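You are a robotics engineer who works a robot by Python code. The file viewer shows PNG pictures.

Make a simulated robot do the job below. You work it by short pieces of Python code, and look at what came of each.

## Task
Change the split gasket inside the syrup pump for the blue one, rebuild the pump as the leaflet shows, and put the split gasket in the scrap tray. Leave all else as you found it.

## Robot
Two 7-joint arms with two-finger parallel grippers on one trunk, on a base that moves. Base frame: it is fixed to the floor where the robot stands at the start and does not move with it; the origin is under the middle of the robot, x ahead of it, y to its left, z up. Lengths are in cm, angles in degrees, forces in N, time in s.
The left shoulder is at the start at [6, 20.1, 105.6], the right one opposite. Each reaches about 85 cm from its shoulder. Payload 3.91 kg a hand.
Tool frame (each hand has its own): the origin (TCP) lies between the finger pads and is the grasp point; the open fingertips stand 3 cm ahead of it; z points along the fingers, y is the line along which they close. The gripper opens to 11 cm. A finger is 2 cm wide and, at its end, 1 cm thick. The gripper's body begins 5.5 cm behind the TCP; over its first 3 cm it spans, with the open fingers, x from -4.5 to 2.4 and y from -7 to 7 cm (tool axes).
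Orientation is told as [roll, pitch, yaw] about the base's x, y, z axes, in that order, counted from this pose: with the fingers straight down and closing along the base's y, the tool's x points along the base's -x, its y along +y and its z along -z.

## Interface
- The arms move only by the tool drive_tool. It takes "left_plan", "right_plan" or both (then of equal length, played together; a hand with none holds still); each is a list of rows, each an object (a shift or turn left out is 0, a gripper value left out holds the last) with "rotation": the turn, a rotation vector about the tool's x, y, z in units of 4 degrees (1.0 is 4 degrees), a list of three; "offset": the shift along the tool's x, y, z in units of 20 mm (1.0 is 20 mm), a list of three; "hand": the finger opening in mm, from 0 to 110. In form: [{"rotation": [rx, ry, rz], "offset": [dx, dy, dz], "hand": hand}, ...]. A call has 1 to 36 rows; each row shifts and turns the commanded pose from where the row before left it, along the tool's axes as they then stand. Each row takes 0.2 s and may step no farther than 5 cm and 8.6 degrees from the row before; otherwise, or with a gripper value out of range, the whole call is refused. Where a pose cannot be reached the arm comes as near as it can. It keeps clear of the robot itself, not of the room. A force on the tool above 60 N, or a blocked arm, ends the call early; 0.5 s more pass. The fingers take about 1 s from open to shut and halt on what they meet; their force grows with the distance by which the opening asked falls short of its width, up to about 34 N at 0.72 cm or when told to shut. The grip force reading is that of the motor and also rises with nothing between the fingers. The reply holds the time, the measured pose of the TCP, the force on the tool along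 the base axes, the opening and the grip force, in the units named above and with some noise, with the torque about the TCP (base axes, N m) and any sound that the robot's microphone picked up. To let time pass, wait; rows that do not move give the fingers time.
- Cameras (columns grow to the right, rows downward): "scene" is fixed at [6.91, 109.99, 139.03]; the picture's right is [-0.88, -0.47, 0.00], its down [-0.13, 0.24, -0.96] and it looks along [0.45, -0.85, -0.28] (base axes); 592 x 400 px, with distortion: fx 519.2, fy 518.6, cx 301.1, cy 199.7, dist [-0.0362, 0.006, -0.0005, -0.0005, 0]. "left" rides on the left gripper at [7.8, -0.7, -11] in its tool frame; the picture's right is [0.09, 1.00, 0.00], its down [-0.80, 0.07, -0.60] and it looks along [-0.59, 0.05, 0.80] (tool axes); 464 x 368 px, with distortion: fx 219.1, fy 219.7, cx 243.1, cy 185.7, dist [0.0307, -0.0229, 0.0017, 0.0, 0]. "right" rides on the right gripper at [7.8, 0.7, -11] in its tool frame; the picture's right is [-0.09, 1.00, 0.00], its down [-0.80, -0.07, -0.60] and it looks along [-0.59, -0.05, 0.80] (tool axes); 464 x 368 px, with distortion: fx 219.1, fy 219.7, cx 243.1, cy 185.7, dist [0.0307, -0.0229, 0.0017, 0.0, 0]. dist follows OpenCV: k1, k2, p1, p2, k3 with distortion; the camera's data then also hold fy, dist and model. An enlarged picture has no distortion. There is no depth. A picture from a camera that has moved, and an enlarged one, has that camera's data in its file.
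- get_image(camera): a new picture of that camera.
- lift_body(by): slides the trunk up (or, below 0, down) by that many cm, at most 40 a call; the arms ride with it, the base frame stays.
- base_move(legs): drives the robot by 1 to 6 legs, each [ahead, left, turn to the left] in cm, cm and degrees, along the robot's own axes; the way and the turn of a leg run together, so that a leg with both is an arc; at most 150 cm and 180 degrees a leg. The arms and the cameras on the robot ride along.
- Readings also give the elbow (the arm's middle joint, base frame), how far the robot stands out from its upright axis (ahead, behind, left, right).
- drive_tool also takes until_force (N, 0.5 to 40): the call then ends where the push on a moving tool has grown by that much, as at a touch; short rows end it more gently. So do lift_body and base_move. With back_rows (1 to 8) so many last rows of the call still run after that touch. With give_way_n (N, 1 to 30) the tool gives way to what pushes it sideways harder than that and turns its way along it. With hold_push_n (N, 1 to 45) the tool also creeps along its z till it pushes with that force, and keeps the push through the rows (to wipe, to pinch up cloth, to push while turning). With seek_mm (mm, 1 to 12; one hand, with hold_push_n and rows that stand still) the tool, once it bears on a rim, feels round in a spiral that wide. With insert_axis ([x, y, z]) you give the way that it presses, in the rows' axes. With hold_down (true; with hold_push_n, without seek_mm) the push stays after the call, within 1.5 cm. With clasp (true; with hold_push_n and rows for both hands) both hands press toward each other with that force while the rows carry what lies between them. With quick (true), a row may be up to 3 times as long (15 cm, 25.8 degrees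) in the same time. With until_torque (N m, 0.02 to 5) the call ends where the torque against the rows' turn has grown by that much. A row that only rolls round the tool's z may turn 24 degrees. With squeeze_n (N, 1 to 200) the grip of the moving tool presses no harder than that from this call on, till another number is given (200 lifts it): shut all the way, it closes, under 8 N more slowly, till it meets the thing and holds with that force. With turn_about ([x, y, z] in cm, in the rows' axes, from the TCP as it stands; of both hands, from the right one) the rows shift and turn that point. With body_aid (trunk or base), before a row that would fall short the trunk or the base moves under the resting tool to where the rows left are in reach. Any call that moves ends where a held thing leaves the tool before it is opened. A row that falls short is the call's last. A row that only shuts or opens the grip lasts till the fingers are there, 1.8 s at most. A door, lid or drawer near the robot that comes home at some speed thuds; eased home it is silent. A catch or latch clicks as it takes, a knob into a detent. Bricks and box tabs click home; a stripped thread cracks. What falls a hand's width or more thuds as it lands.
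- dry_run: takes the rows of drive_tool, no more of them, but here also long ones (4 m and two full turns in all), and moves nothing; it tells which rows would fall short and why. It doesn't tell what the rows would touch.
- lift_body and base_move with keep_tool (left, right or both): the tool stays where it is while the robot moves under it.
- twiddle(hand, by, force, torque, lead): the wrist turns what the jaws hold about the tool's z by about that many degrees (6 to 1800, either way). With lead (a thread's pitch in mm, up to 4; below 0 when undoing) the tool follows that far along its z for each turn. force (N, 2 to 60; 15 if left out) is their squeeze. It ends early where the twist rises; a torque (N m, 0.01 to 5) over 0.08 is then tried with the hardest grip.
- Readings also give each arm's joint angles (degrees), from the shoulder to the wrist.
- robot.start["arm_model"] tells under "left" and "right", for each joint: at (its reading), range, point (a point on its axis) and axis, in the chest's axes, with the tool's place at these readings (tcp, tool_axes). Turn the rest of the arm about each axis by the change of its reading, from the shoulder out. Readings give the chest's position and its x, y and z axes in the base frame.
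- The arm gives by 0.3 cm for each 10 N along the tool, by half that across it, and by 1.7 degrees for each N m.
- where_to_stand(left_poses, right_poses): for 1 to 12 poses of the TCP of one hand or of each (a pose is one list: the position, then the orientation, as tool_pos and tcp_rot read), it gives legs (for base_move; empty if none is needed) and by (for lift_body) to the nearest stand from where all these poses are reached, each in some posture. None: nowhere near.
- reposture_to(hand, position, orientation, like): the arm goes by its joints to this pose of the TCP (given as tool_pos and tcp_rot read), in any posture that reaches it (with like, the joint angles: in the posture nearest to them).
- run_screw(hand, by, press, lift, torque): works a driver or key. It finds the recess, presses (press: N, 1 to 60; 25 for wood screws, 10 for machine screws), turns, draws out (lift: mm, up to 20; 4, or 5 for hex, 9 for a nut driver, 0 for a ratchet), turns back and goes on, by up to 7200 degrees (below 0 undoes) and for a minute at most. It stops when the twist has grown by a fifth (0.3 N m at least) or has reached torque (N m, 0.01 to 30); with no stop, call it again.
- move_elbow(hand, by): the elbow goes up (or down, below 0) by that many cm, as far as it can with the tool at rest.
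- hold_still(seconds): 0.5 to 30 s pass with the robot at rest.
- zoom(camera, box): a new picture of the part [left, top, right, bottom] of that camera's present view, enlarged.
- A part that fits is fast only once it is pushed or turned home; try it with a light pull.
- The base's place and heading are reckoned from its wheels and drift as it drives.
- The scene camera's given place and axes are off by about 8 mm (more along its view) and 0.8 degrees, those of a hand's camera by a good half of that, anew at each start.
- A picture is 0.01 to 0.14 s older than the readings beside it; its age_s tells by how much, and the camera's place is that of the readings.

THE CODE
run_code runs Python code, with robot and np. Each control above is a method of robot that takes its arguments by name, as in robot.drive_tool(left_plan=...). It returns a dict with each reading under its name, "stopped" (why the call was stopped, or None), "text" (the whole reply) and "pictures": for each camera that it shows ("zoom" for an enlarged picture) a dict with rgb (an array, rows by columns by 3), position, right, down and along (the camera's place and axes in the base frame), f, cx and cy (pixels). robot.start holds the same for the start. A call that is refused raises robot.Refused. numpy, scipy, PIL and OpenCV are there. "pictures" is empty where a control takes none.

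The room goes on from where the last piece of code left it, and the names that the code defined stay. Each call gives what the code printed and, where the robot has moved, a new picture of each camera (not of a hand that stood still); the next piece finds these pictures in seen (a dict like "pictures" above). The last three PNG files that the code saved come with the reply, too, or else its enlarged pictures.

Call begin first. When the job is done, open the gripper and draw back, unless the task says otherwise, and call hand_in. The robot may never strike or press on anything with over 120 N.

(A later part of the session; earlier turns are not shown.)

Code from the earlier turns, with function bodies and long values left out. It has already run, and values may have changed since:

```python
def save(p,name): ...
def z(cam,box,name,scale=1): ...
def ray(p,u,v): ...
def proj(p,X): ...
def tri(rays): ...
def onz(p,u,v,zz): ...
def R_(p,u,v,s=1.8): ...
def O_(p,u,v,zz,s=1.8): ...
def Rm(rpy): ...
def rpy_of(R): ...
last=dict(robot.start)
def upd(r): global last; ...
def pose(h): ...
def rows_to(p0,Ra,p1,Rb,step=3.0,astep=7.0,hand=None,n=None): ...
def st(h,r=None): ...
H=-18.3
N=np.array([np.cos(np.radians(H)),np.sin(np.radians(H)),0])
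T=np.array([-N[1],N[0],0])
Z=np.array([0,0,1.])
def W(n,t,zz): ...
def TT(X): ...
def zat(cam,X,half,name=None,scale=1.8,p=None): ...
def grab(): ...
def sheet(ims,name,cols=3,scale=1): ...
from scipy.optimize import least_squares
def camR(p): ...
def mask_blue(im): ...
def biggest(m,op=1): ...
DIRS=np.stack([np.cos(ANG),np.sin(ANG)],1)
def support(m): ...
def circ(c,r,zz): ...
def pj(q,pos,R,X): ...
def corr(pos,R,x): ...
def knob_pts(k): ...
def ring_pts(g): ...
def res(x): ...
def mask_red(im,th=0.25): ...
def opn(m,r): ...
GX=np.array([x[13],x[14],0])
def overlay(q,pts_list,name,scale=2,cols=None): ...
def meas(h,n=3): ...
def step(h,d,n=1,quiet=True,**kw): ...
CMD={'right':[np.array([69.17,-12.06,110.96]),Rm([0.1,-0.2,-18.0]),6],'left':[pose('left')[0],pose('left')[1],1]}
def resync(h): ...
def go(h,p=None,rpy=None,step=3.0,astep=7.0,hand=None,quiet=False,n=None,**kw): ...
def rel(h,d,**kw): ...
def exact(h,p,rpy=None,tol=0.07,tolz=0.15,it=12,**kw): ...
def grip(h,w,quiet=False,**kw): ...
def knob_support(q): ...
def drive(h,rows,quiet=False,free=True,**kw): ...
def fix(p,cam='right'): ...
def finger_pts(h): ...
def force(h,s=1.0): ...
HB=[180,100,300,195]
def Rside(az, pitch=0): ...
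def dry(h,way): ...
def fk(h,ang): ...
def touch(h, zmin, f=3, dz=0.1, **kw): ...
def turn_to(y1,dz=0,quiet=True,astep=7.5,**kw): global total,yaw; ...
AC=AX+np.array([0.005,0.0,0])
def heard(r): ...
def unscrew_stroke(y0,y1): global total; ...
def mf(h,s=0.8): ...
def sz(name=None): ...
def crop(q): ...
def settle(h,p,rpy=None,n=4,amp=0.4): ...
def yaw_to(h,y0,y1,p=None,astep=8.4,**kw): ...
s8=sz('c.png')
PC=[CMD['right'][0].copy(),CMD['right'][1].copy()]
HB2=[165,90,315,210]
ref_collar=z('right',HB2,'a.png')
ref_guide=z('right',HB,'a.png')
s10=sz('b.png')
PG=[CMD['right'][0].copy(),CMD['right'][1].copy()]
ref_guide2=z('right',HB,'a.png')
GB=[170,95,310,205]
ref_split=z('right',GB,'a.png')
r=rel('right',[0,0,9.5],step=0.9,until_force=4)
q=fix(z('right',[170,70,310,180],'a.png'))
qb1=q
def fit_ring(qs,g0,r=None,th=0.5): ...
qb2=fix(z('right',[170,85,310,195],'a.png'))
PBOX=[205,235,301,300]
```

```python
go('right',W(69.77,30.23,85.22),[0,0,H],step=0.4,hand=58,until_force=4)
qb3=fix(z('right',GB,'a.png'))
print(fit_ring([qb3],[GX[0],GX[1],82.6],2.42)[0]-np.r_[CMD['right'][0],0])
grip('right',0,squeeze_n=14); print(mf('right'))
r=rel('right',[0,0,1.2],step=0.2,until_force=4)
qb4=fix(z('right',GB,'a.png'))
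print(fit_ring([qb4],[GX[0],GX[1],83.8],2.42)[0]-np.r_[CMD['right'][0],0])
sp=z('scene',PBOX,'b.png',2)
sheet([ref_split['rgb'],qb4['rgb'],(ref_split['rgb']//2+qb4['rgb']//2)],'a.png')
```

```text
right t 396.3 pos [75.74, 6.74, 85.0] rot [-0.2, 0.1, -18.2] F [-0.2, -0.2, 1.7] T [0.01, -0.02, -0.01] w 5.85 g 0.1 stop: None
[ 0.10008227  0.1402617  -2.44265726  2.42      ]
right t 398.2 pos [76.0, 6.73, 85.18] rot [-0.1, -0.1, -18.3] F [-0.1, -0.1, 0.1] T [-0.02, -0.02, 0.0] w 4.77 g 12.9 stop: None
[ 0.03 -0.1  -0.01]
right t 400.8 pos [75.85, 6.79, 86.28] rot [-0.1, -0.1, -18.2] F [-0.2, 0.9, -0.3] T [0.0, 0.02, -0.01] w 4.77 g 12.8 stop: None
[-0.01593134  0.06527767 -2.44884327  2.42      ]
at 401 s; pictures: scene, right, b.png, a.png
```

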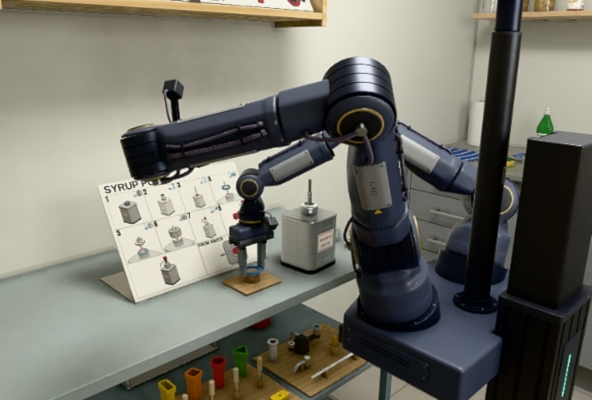

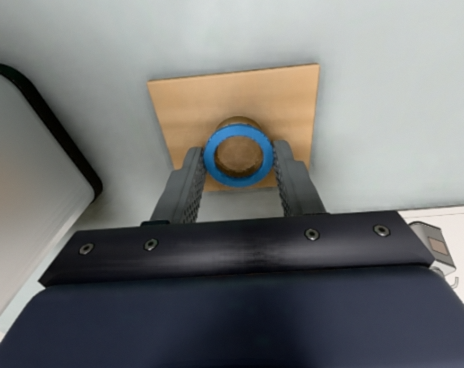

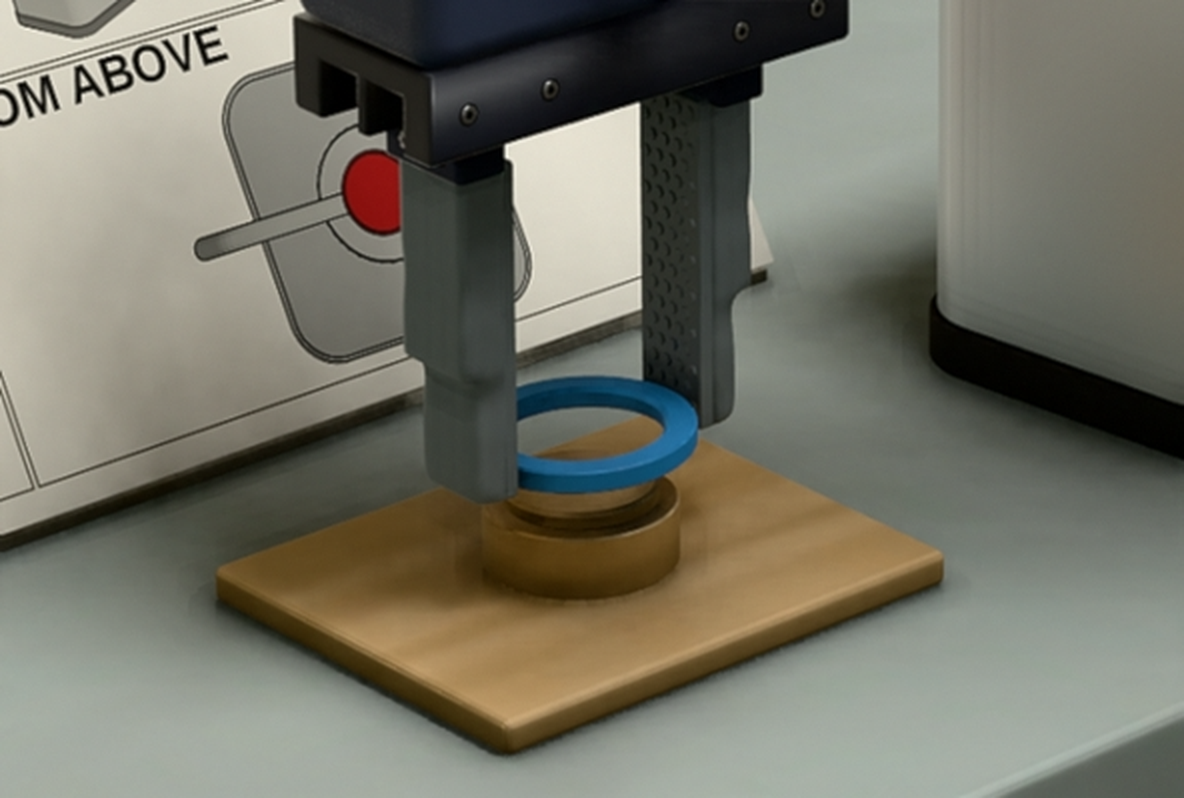

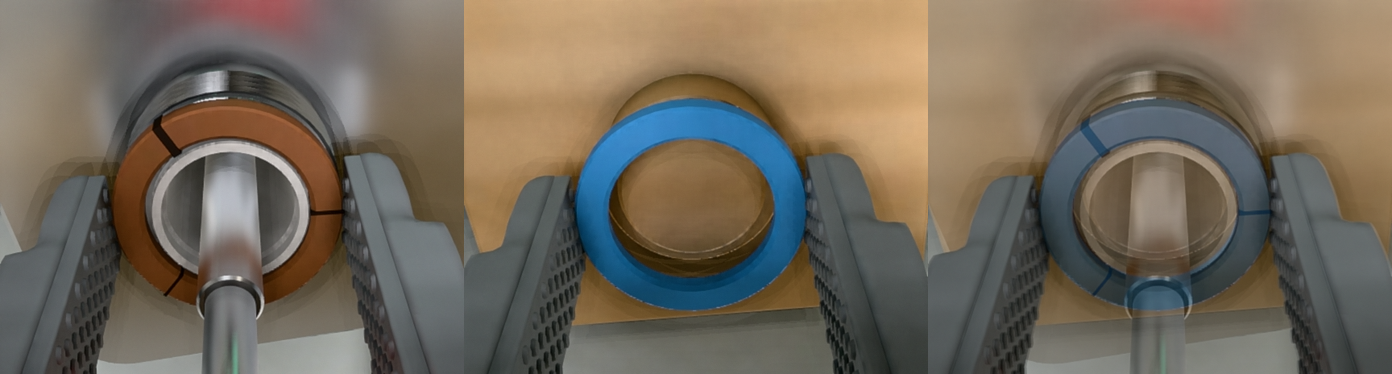

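```python
rel('right',[0,0,5],step=1.5,quiet=True)
go('right',W(69.7,30,112),[0,0,H],step=2.5,quiet=True)
TG=AC-0.02*T-0.02*N
go('right',TG+112*Z,[0,0,H],step=2.5,quiet=True)
for zz in (111,110,109.2): go('right',TG+zz*Z,[0,0,H],quiet=True)
qa=fix(z('right',GB,'a.png')); sa=sz()
r=go('right',TG+104*Z,[0,0,H],step=0.8,until_force=3)
if not r['stopped']:
    go('right',TG+102.5*Z,[0,0,H],step=0.5,quiet=True)
    go('right',TG+101.4*Z,[0,0,H],step=0.4)
qc=fix(z('right',GB,'a.png',2)); sb=sz('b.png')
```

```text
right t 410.8 pos [69.19, -12.11, 104.02] rot [-0.1, -0.1, -18.4] F [0.2, -0.2, 0.8] T [0.0, -0.01, -0.01] w 4.77 g 13.5 stop: None
right t 413.1 pos [69.1, -12.17, 101.41] rot [-0.1, -0.1, -18.3] F [0.6, -0.3, -0.2] T [0.02, -0.02, 0.01] w 4.77 g 12.7 stop: None
at 413 s; pictures: scene, right, a.png, b.png
```

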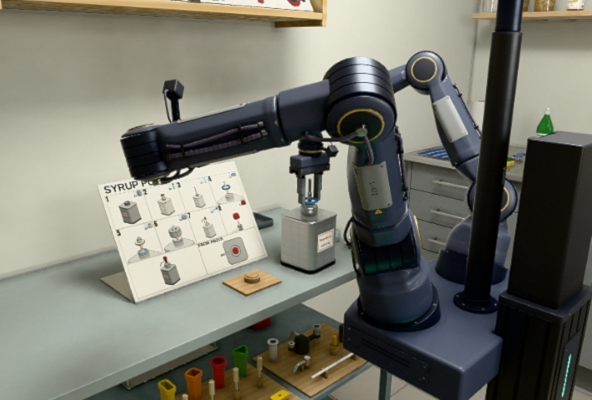

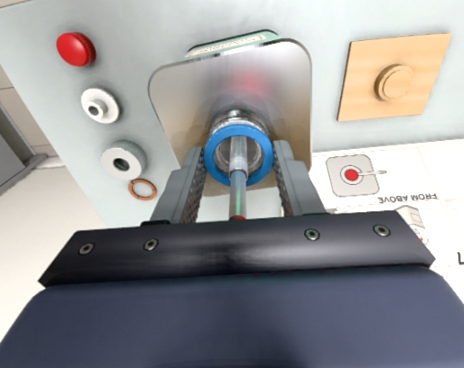

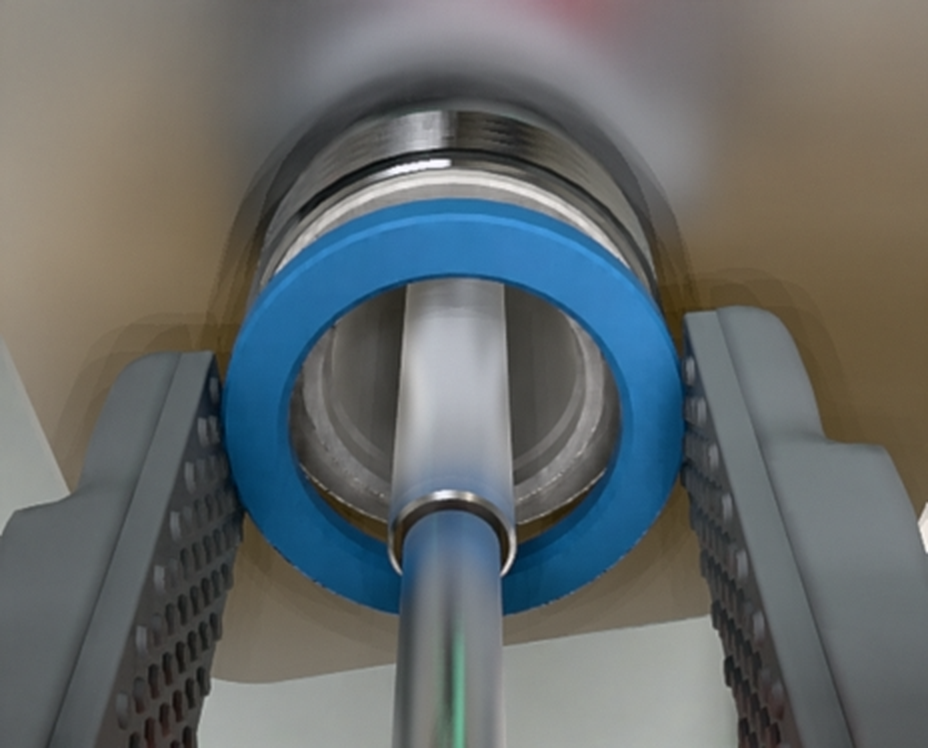

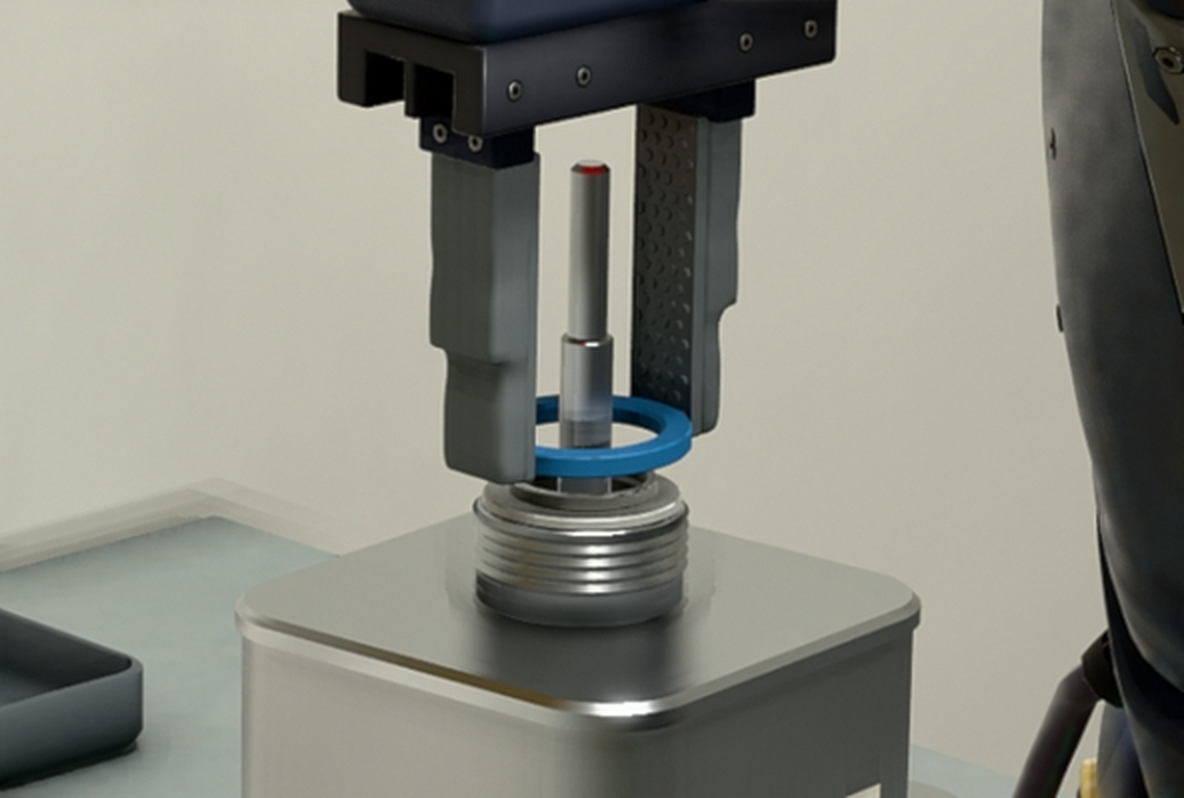

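```python
log=touch('right',100.0,3,0.1)
qc=fix(z('right',GB,'a.png',2)); sb=sz('b.png')
```

```text
[(100.9, -1.3), (100.8, -1.9), (100.7, -1.0), (100.6, -1.5), (100.5, -1.1), (100.4, -1.3), (100.3, 0.1), (100.2, 3.7)]
right t 419.9 pos [69.21, -12.16, 100.43] rot [0.1, -0.1, -18.3] F [-1.1, -0.1, 4.7] T [0.09, -0.02, 0.05] w 4.77 g 13.0 stop: None
at 420 s; pictures: scene, right, a.png, b.png
```

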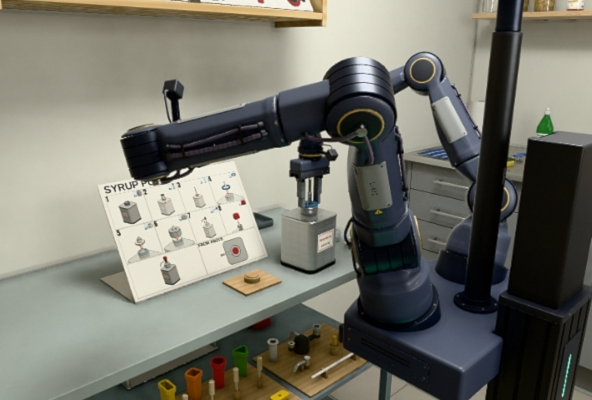

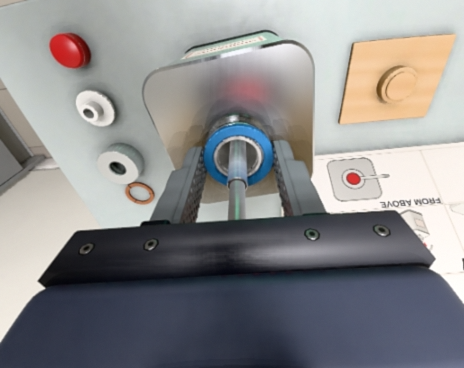

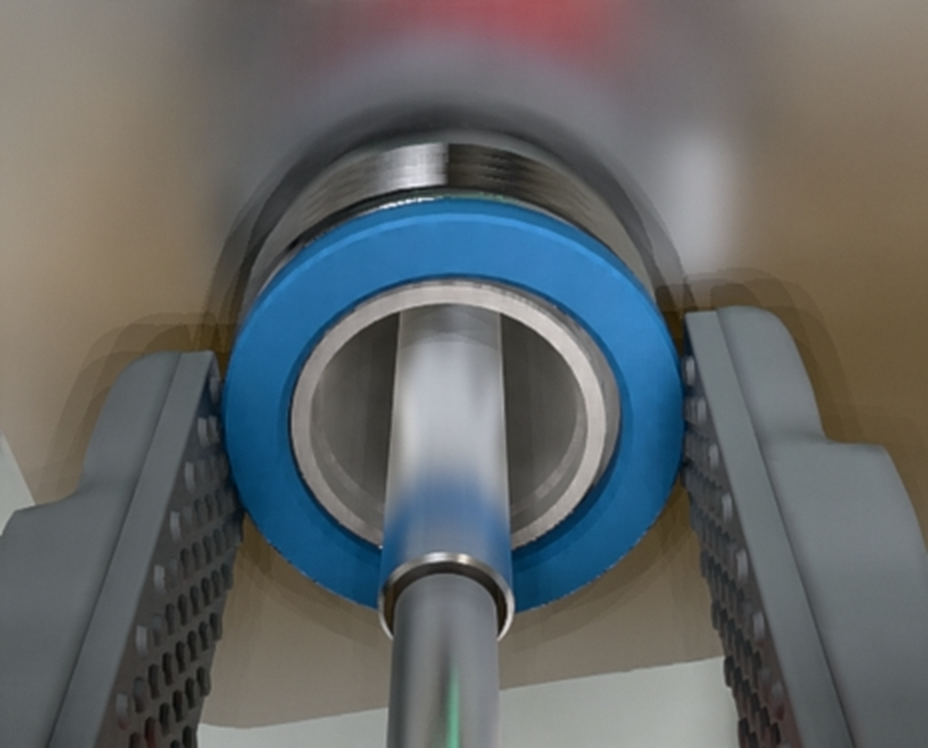

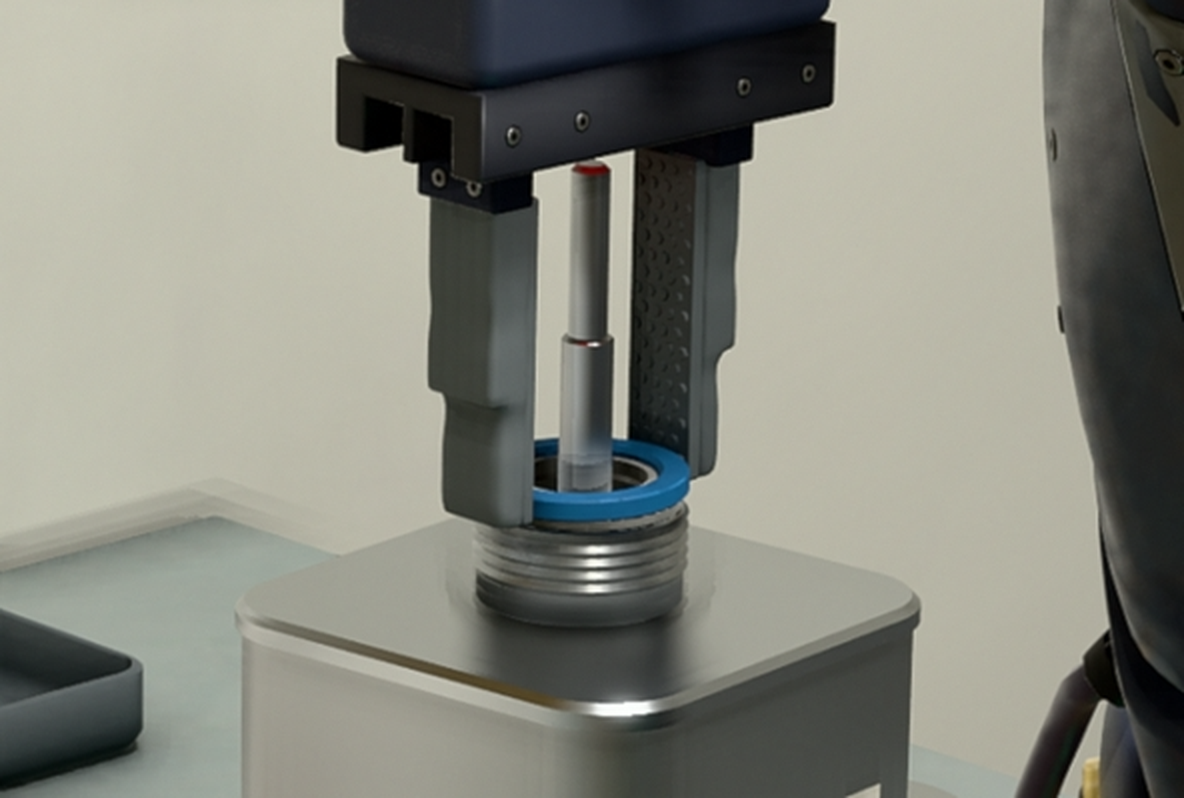

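```python
rel('right',0.12*Z-0.05*T,n=1,free=False)
grip('right',62)
rel('right',[0,0,2],step=0.6,quiet=True)
qc=fix(z('right',GB,'a.png',2))
go('right',AC+112*Z,[0,0,H],step=1.5)
sb=sz('b.png')
sheet([crop(s10),crop(sb)],'c.png',cols=2)
```

```text
right t 420.2 pos [69.21, -12.16, 100.43] rot [0.1, -0.1, -18.3] F [0.9, 0.5, 1.0] T [0.02, -0.06, -0.02] w 4.77 g 13.0 stop: None
right t 421.6 pos [69.08, -12.14, 100.31] rot [0.0, -0.1, -18.3] F [0.8, 0.5, -0.5] T [0.01, 0.02, 0.02] w 6.16 g 0.1 stop: None
right t 424.6 pos [69.14, -12.18, 111.95] rot [0.0, -0.1, -18.3] F [-0.4, 0.4, -0.2] T [0.02, -0.04, 0.03] w 6.16 g 0.0 stop: None
at 425 s; pictures: scene, right, a.png, b.png, c.png
```

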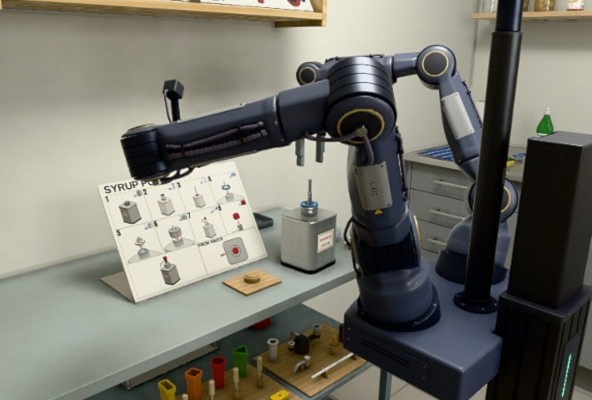

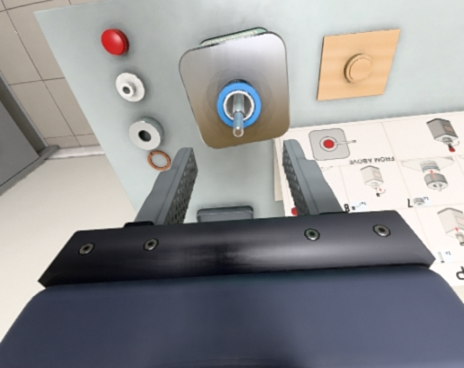

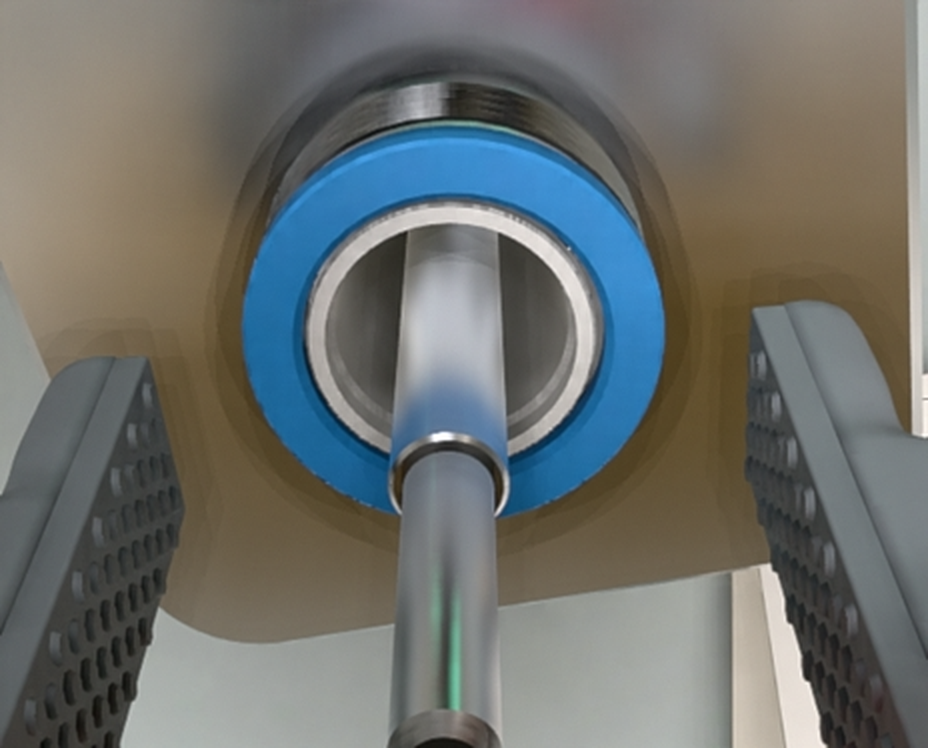

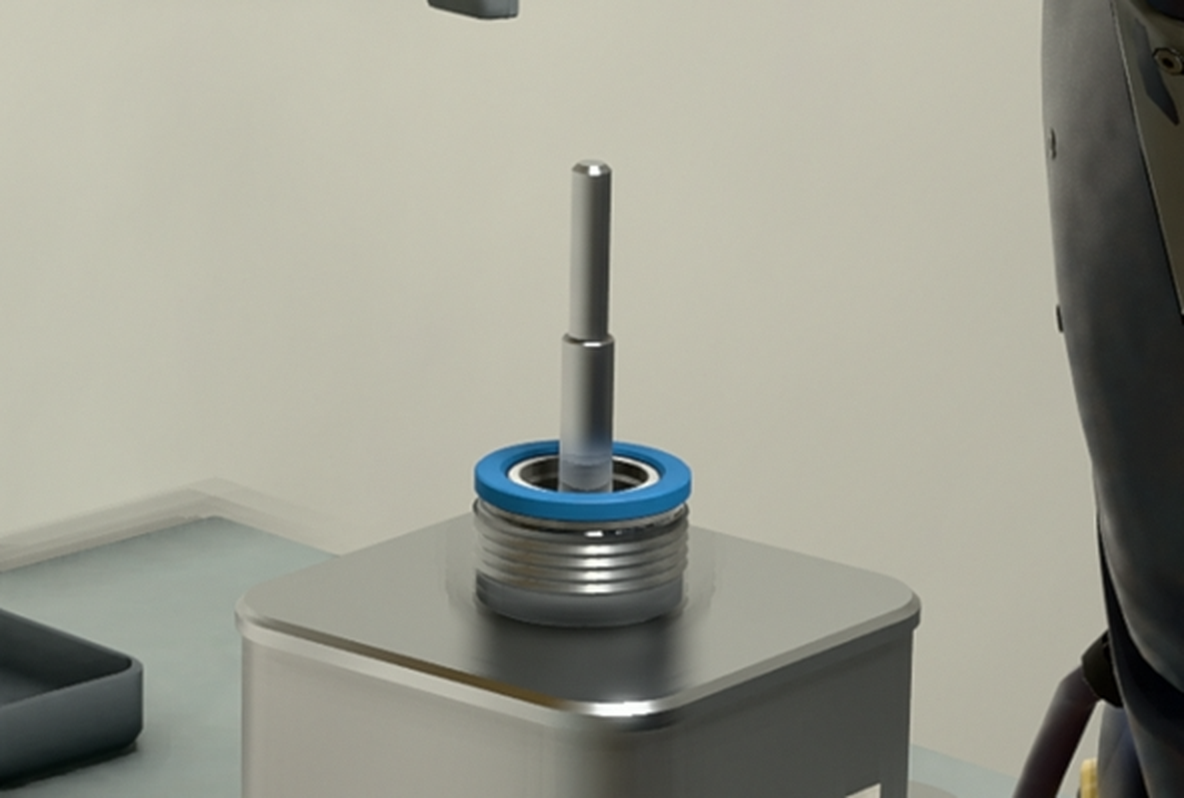

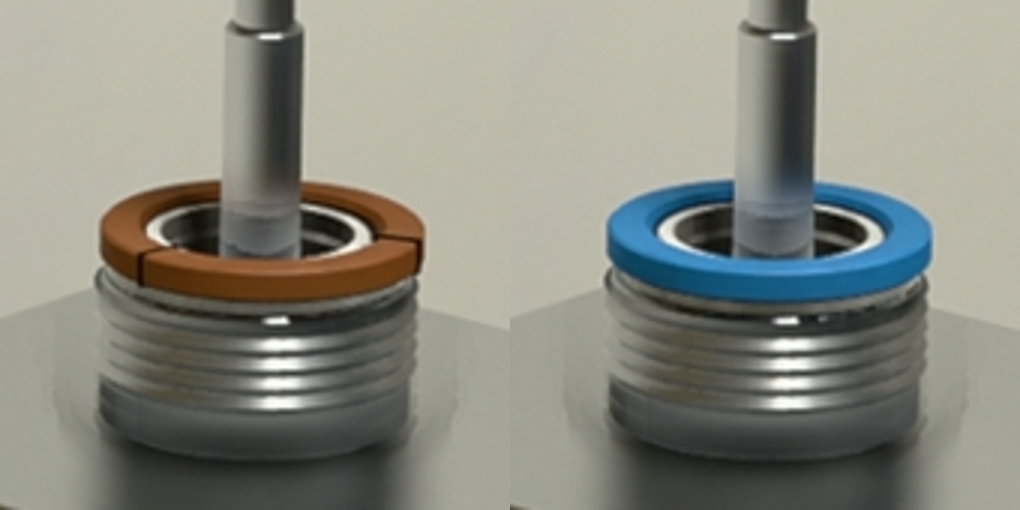

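```python
go('right',PG[0]*[1,1,0]+112*Z,[0,0,H],hand=38,quiet=True)
go('right',PG[0]+8*Z,[0,0,H],quiet=True)
go('right',PG[0]+3.5*Z,[0,0,H],step=1.5,quiet=True)
go('right',PG[0]+2*Z,[0,0,H],step=1,quiet=True)
go('right',PG[0]+0.03*Z,[0,0,H],step=0.5,until_force=4)
q1=z('right',HB,'a.png')
def cmp(a,b,name,scale=1.3): sheet([a['rgb'],b['rgb'],(a['rgb']//2+b['rgb']//2)],name,scale=scale)
cmp(ref_guide2,q1,'a.png')
```

```text
right t 431.7 pos [63.54, -30.56, 84.39] rot [0.2, 0.1, -18.2] F [-0.2, -0.6, 1.3] T [0.01, 0.06, 0.02] w 3.75 g 0.0 stop: None
at 432 s; pictures: scene, right, left, a.png
```

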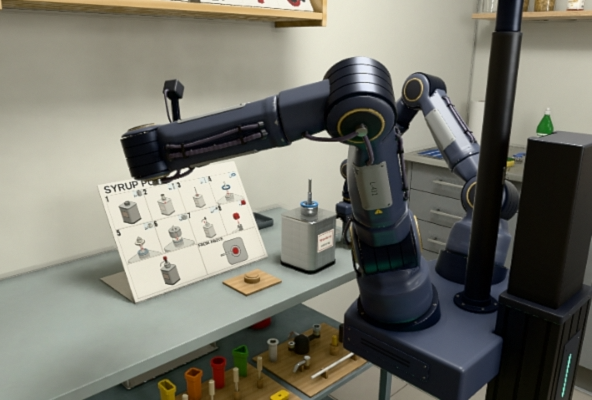

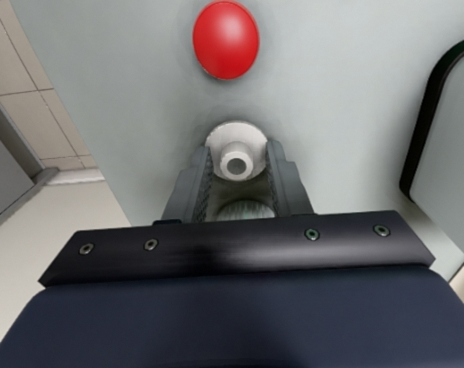

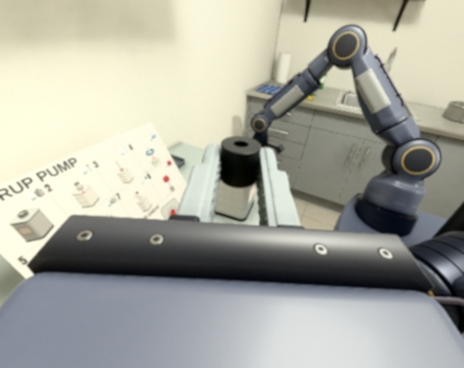

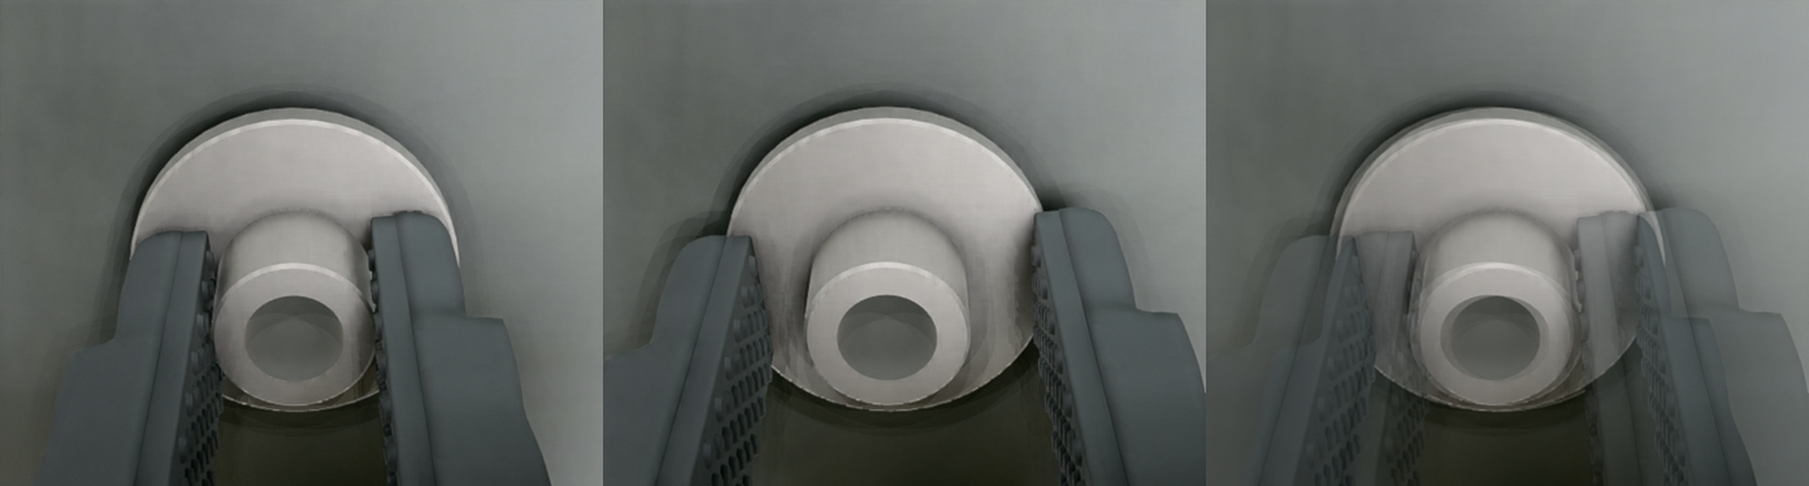

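```python
rel('right',-0.1*T,n=1,quiet=True,free=False)
grip('right',0,squeeze_n=20)
rel('right',[0,0,3],step=1,quiet=True)
q1=z('right',HB,'a.png'); cmp(ref_guide,q1,'a.png')
go('right',PG[0]*[1,1,0]+112*Z,[0,0,H],quiet=True)
TG=AC-0.07*T-0.02*N
go('right',TG+112*Z,[0,0,H],quiet=True,step=2.5)
for zz in (111.3,110.6): go('right',TG+zz*Z,[0,0,H],quiet=True)
go('right',TG+109.9*Z,[0,0,H])
q=fix(z('right',HB,'c.png',2))
sb=sz('b.png')
```

```text
right t 434.2 pos [63.5, -30.61, 84.42] rot [-0.4, 0.0, -18.3] F [-0.4, 0.1, 2.3] T [0.05, 0.04, 0.03] w 2.13 g 18.0 stop: None
right t 441.7 pos [69.16, -12.09, 109.86] rot [0.0, 0.0, -18.3] F [-0.4, 0.4, -1.0] T [-0.02, 0.01, 0.0] w 2.13 g 18.7 stop: None
at 442 s; pictures: scene, right, left, a.png, c.png, b.png
```

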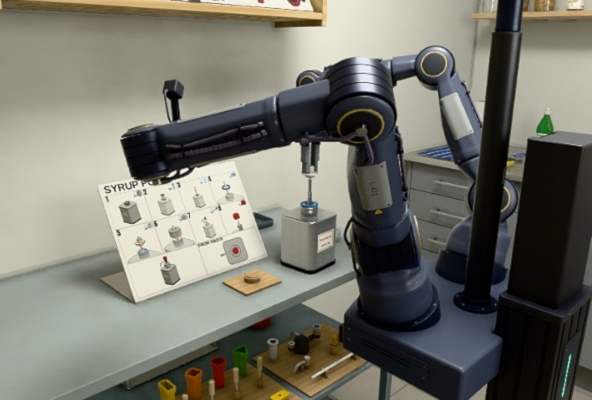

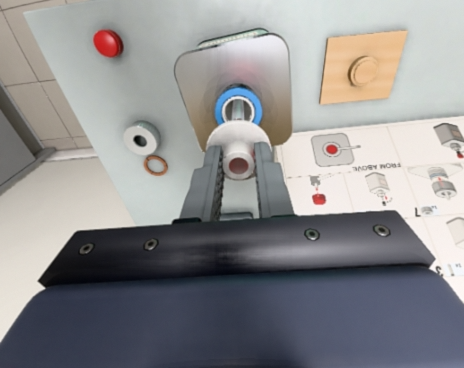

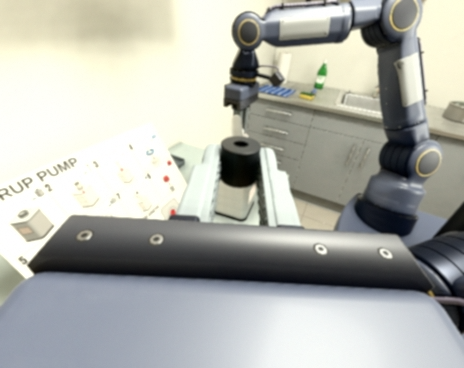

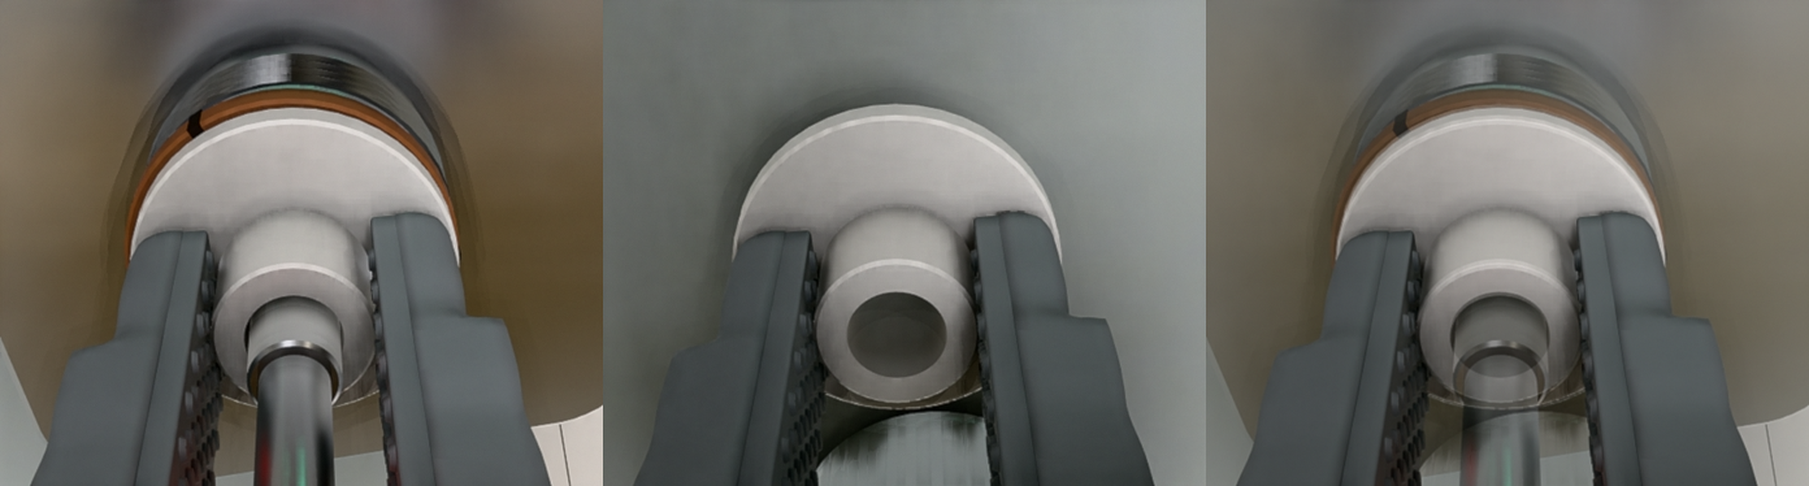

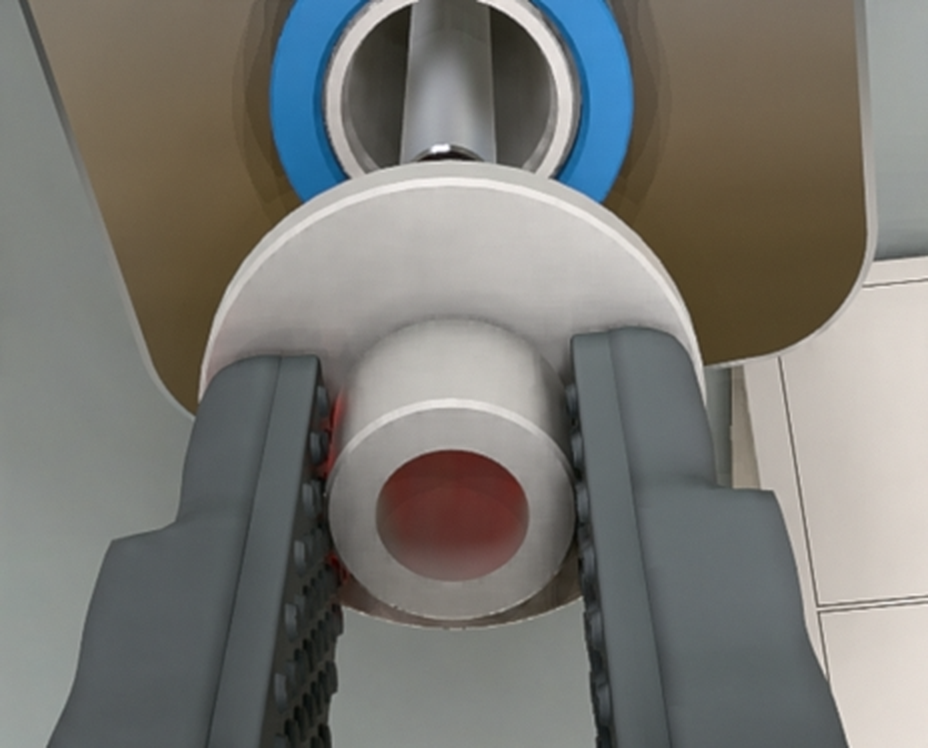

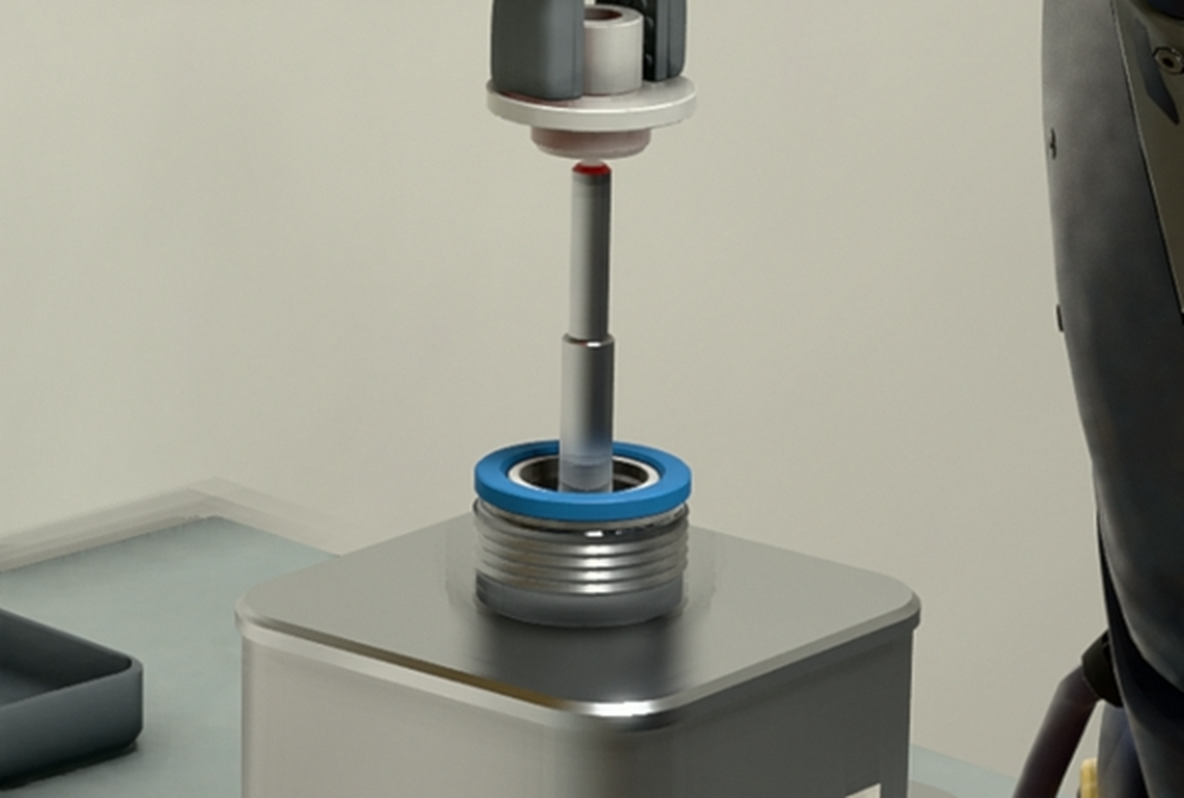

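```python
r=go('right',TG+106.2*Z,step=0.35,until_force=3)
if not r['stopped']:
    r=go('right',AC-0.05*T+102.9*Z,step=0.25,until_force=3)
if not r['stopped']:
    log=touch('right',101.1,3.5,0.12)
q=fix(z('right',HB,'c.png',2))
sb=sz('b.png')
```

```text
right t 444.2 pos [69.18, -12.13, 106.29] rot [0.1, 0.0, -18.3] F [0.4, -0.9, 0.2] T [0.01, 0.02, -0.02] w 2.13 g 18.3 stop: None
right t 447.4 pos [69.24, -12.16, 102.8] rot [0.1, 0.0, -18.2] F [0.0, -0.2, -0.1] T [-0.01, 0.01, 0.01] w 2.13 g 18.6 stop: None
[(102.29, -0.3), (102.17, 0.0), (102.05, 0.3), (101.93, 0.1), (101.81, 0.9), (101.69, 1.8), (101.57, 1.6), (101.45, 3.7)]
right t 454.1 pos [69.23, -12.11, 101.5] rot [0.1, 0.1, -18.1] F [-1.2, -0.1, 2.9] T [-0.03, 0.05, -0.03] w 2.13 g 18.4 stop: None
at 454 s; pictures: scene, right, c.png, b.png
```

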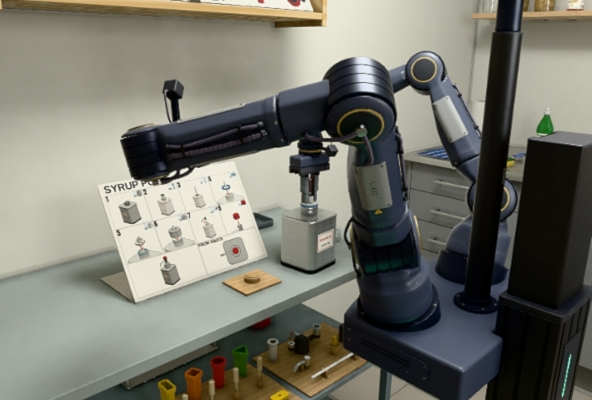

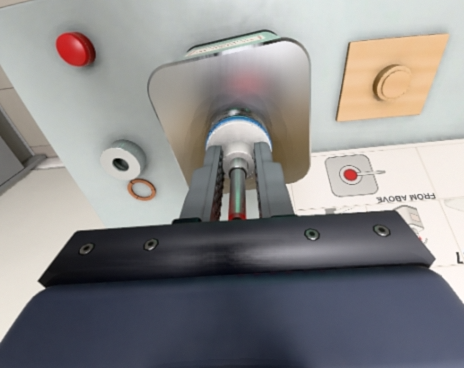

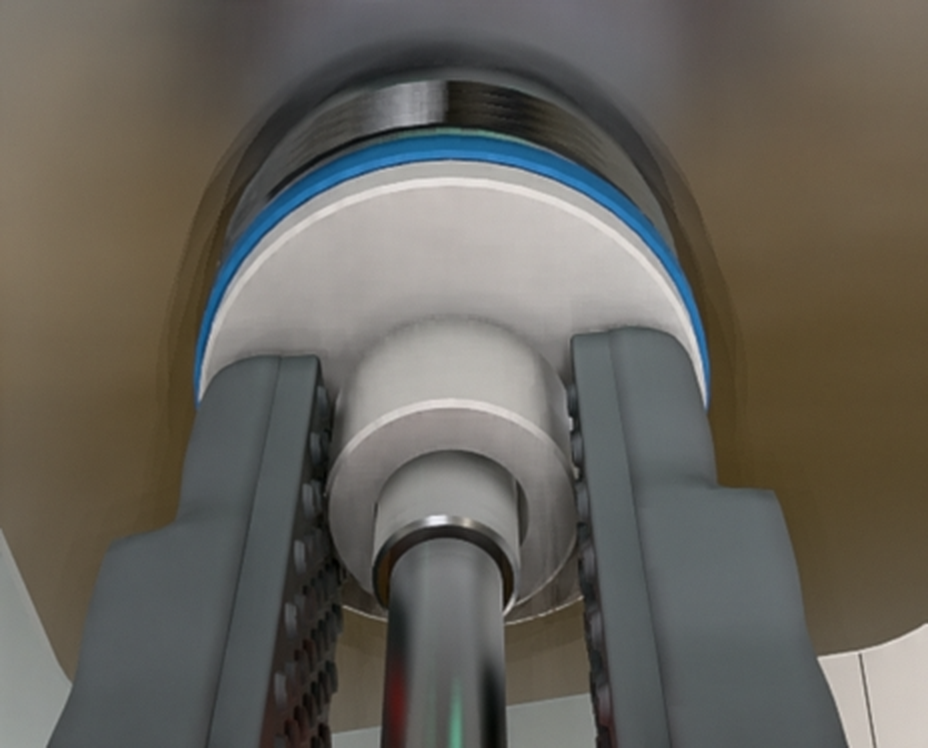

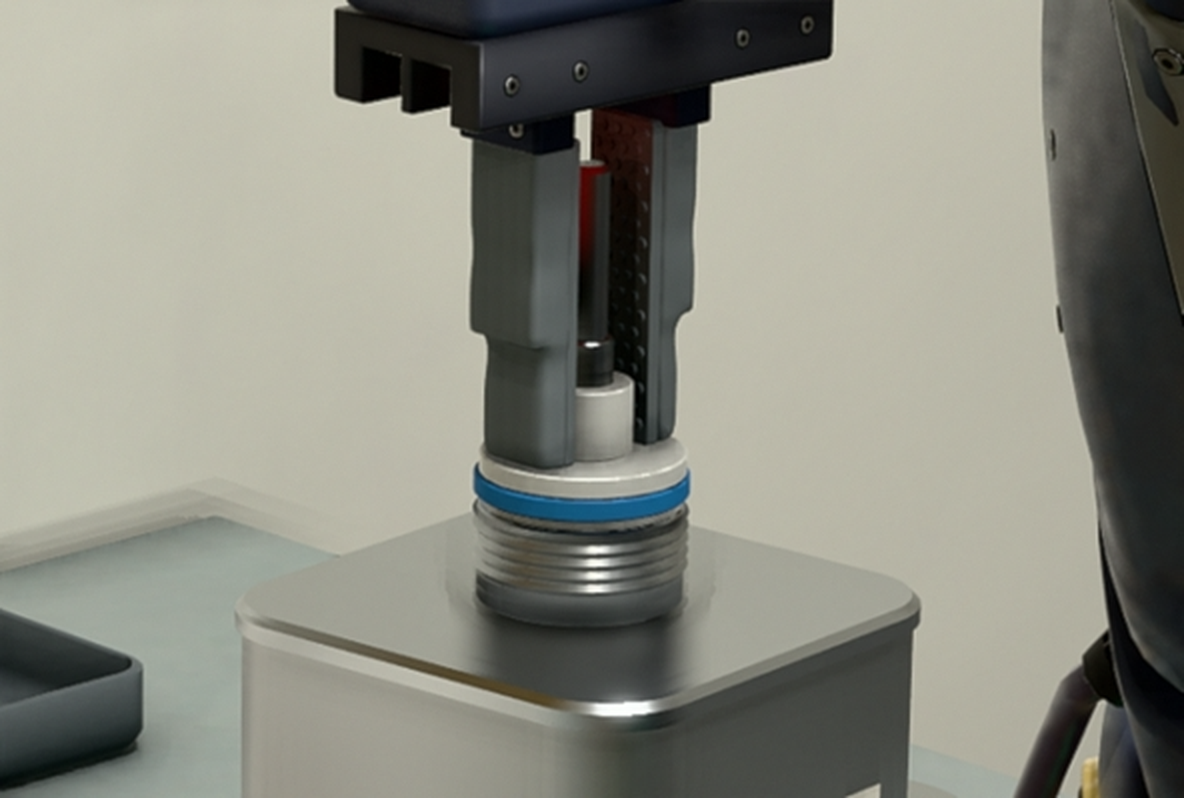

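```python
rel('right',[0,0,0.06],n=1,quiet=True,free=False)
grip('right',40)
go('right',AC+104*Z,[0,0,H],step=0.8,quiet=True)
go('right',AC+112*Z,[0,0,H],step=1.5,quiet=True)
sb=sz(); sheet([crop(s8),crop(sb)],'b.png',cols=2)
go('right',PC[0]*[1,1,0]+112*Z,[0,0,H],hand=76,quiet=True)
go('right',PC[0]+9*Z,[0,0,H],quiet=True)
go('right',PC[0]+4*Z,[0,0,H],step=1.5,quiet=True)
go('right',PC[0]+2.5*Z,[0,0,H],step=1,quiet=True)
go('right',PC[0]-0.1*Z,[0,0,H],step=0.5,until_force=4)
q1=z('right',HB2,'a.png'); cmp(ref_collar,q1,'a.png')
```

```text
right t 456.0 pos [69.27, -12.02, 101.52] rot [0.0, 0.1, -18.2] F [1.4, 1.0, 1.8] T [-0.01, -0.05, 0.01] w 4.0 g 0.1 stop: None
right t 466.3 pos [71.37, -32.97, 83.99] rot [-0.1, -0.3, -18.3] F [0.4, -1.4, -1.2] T [0.02, 0.01, 0.01] w 7.59 g 0.0 stop: None
at 466 s; pictures: scene, right, left, b.png, a.png
```

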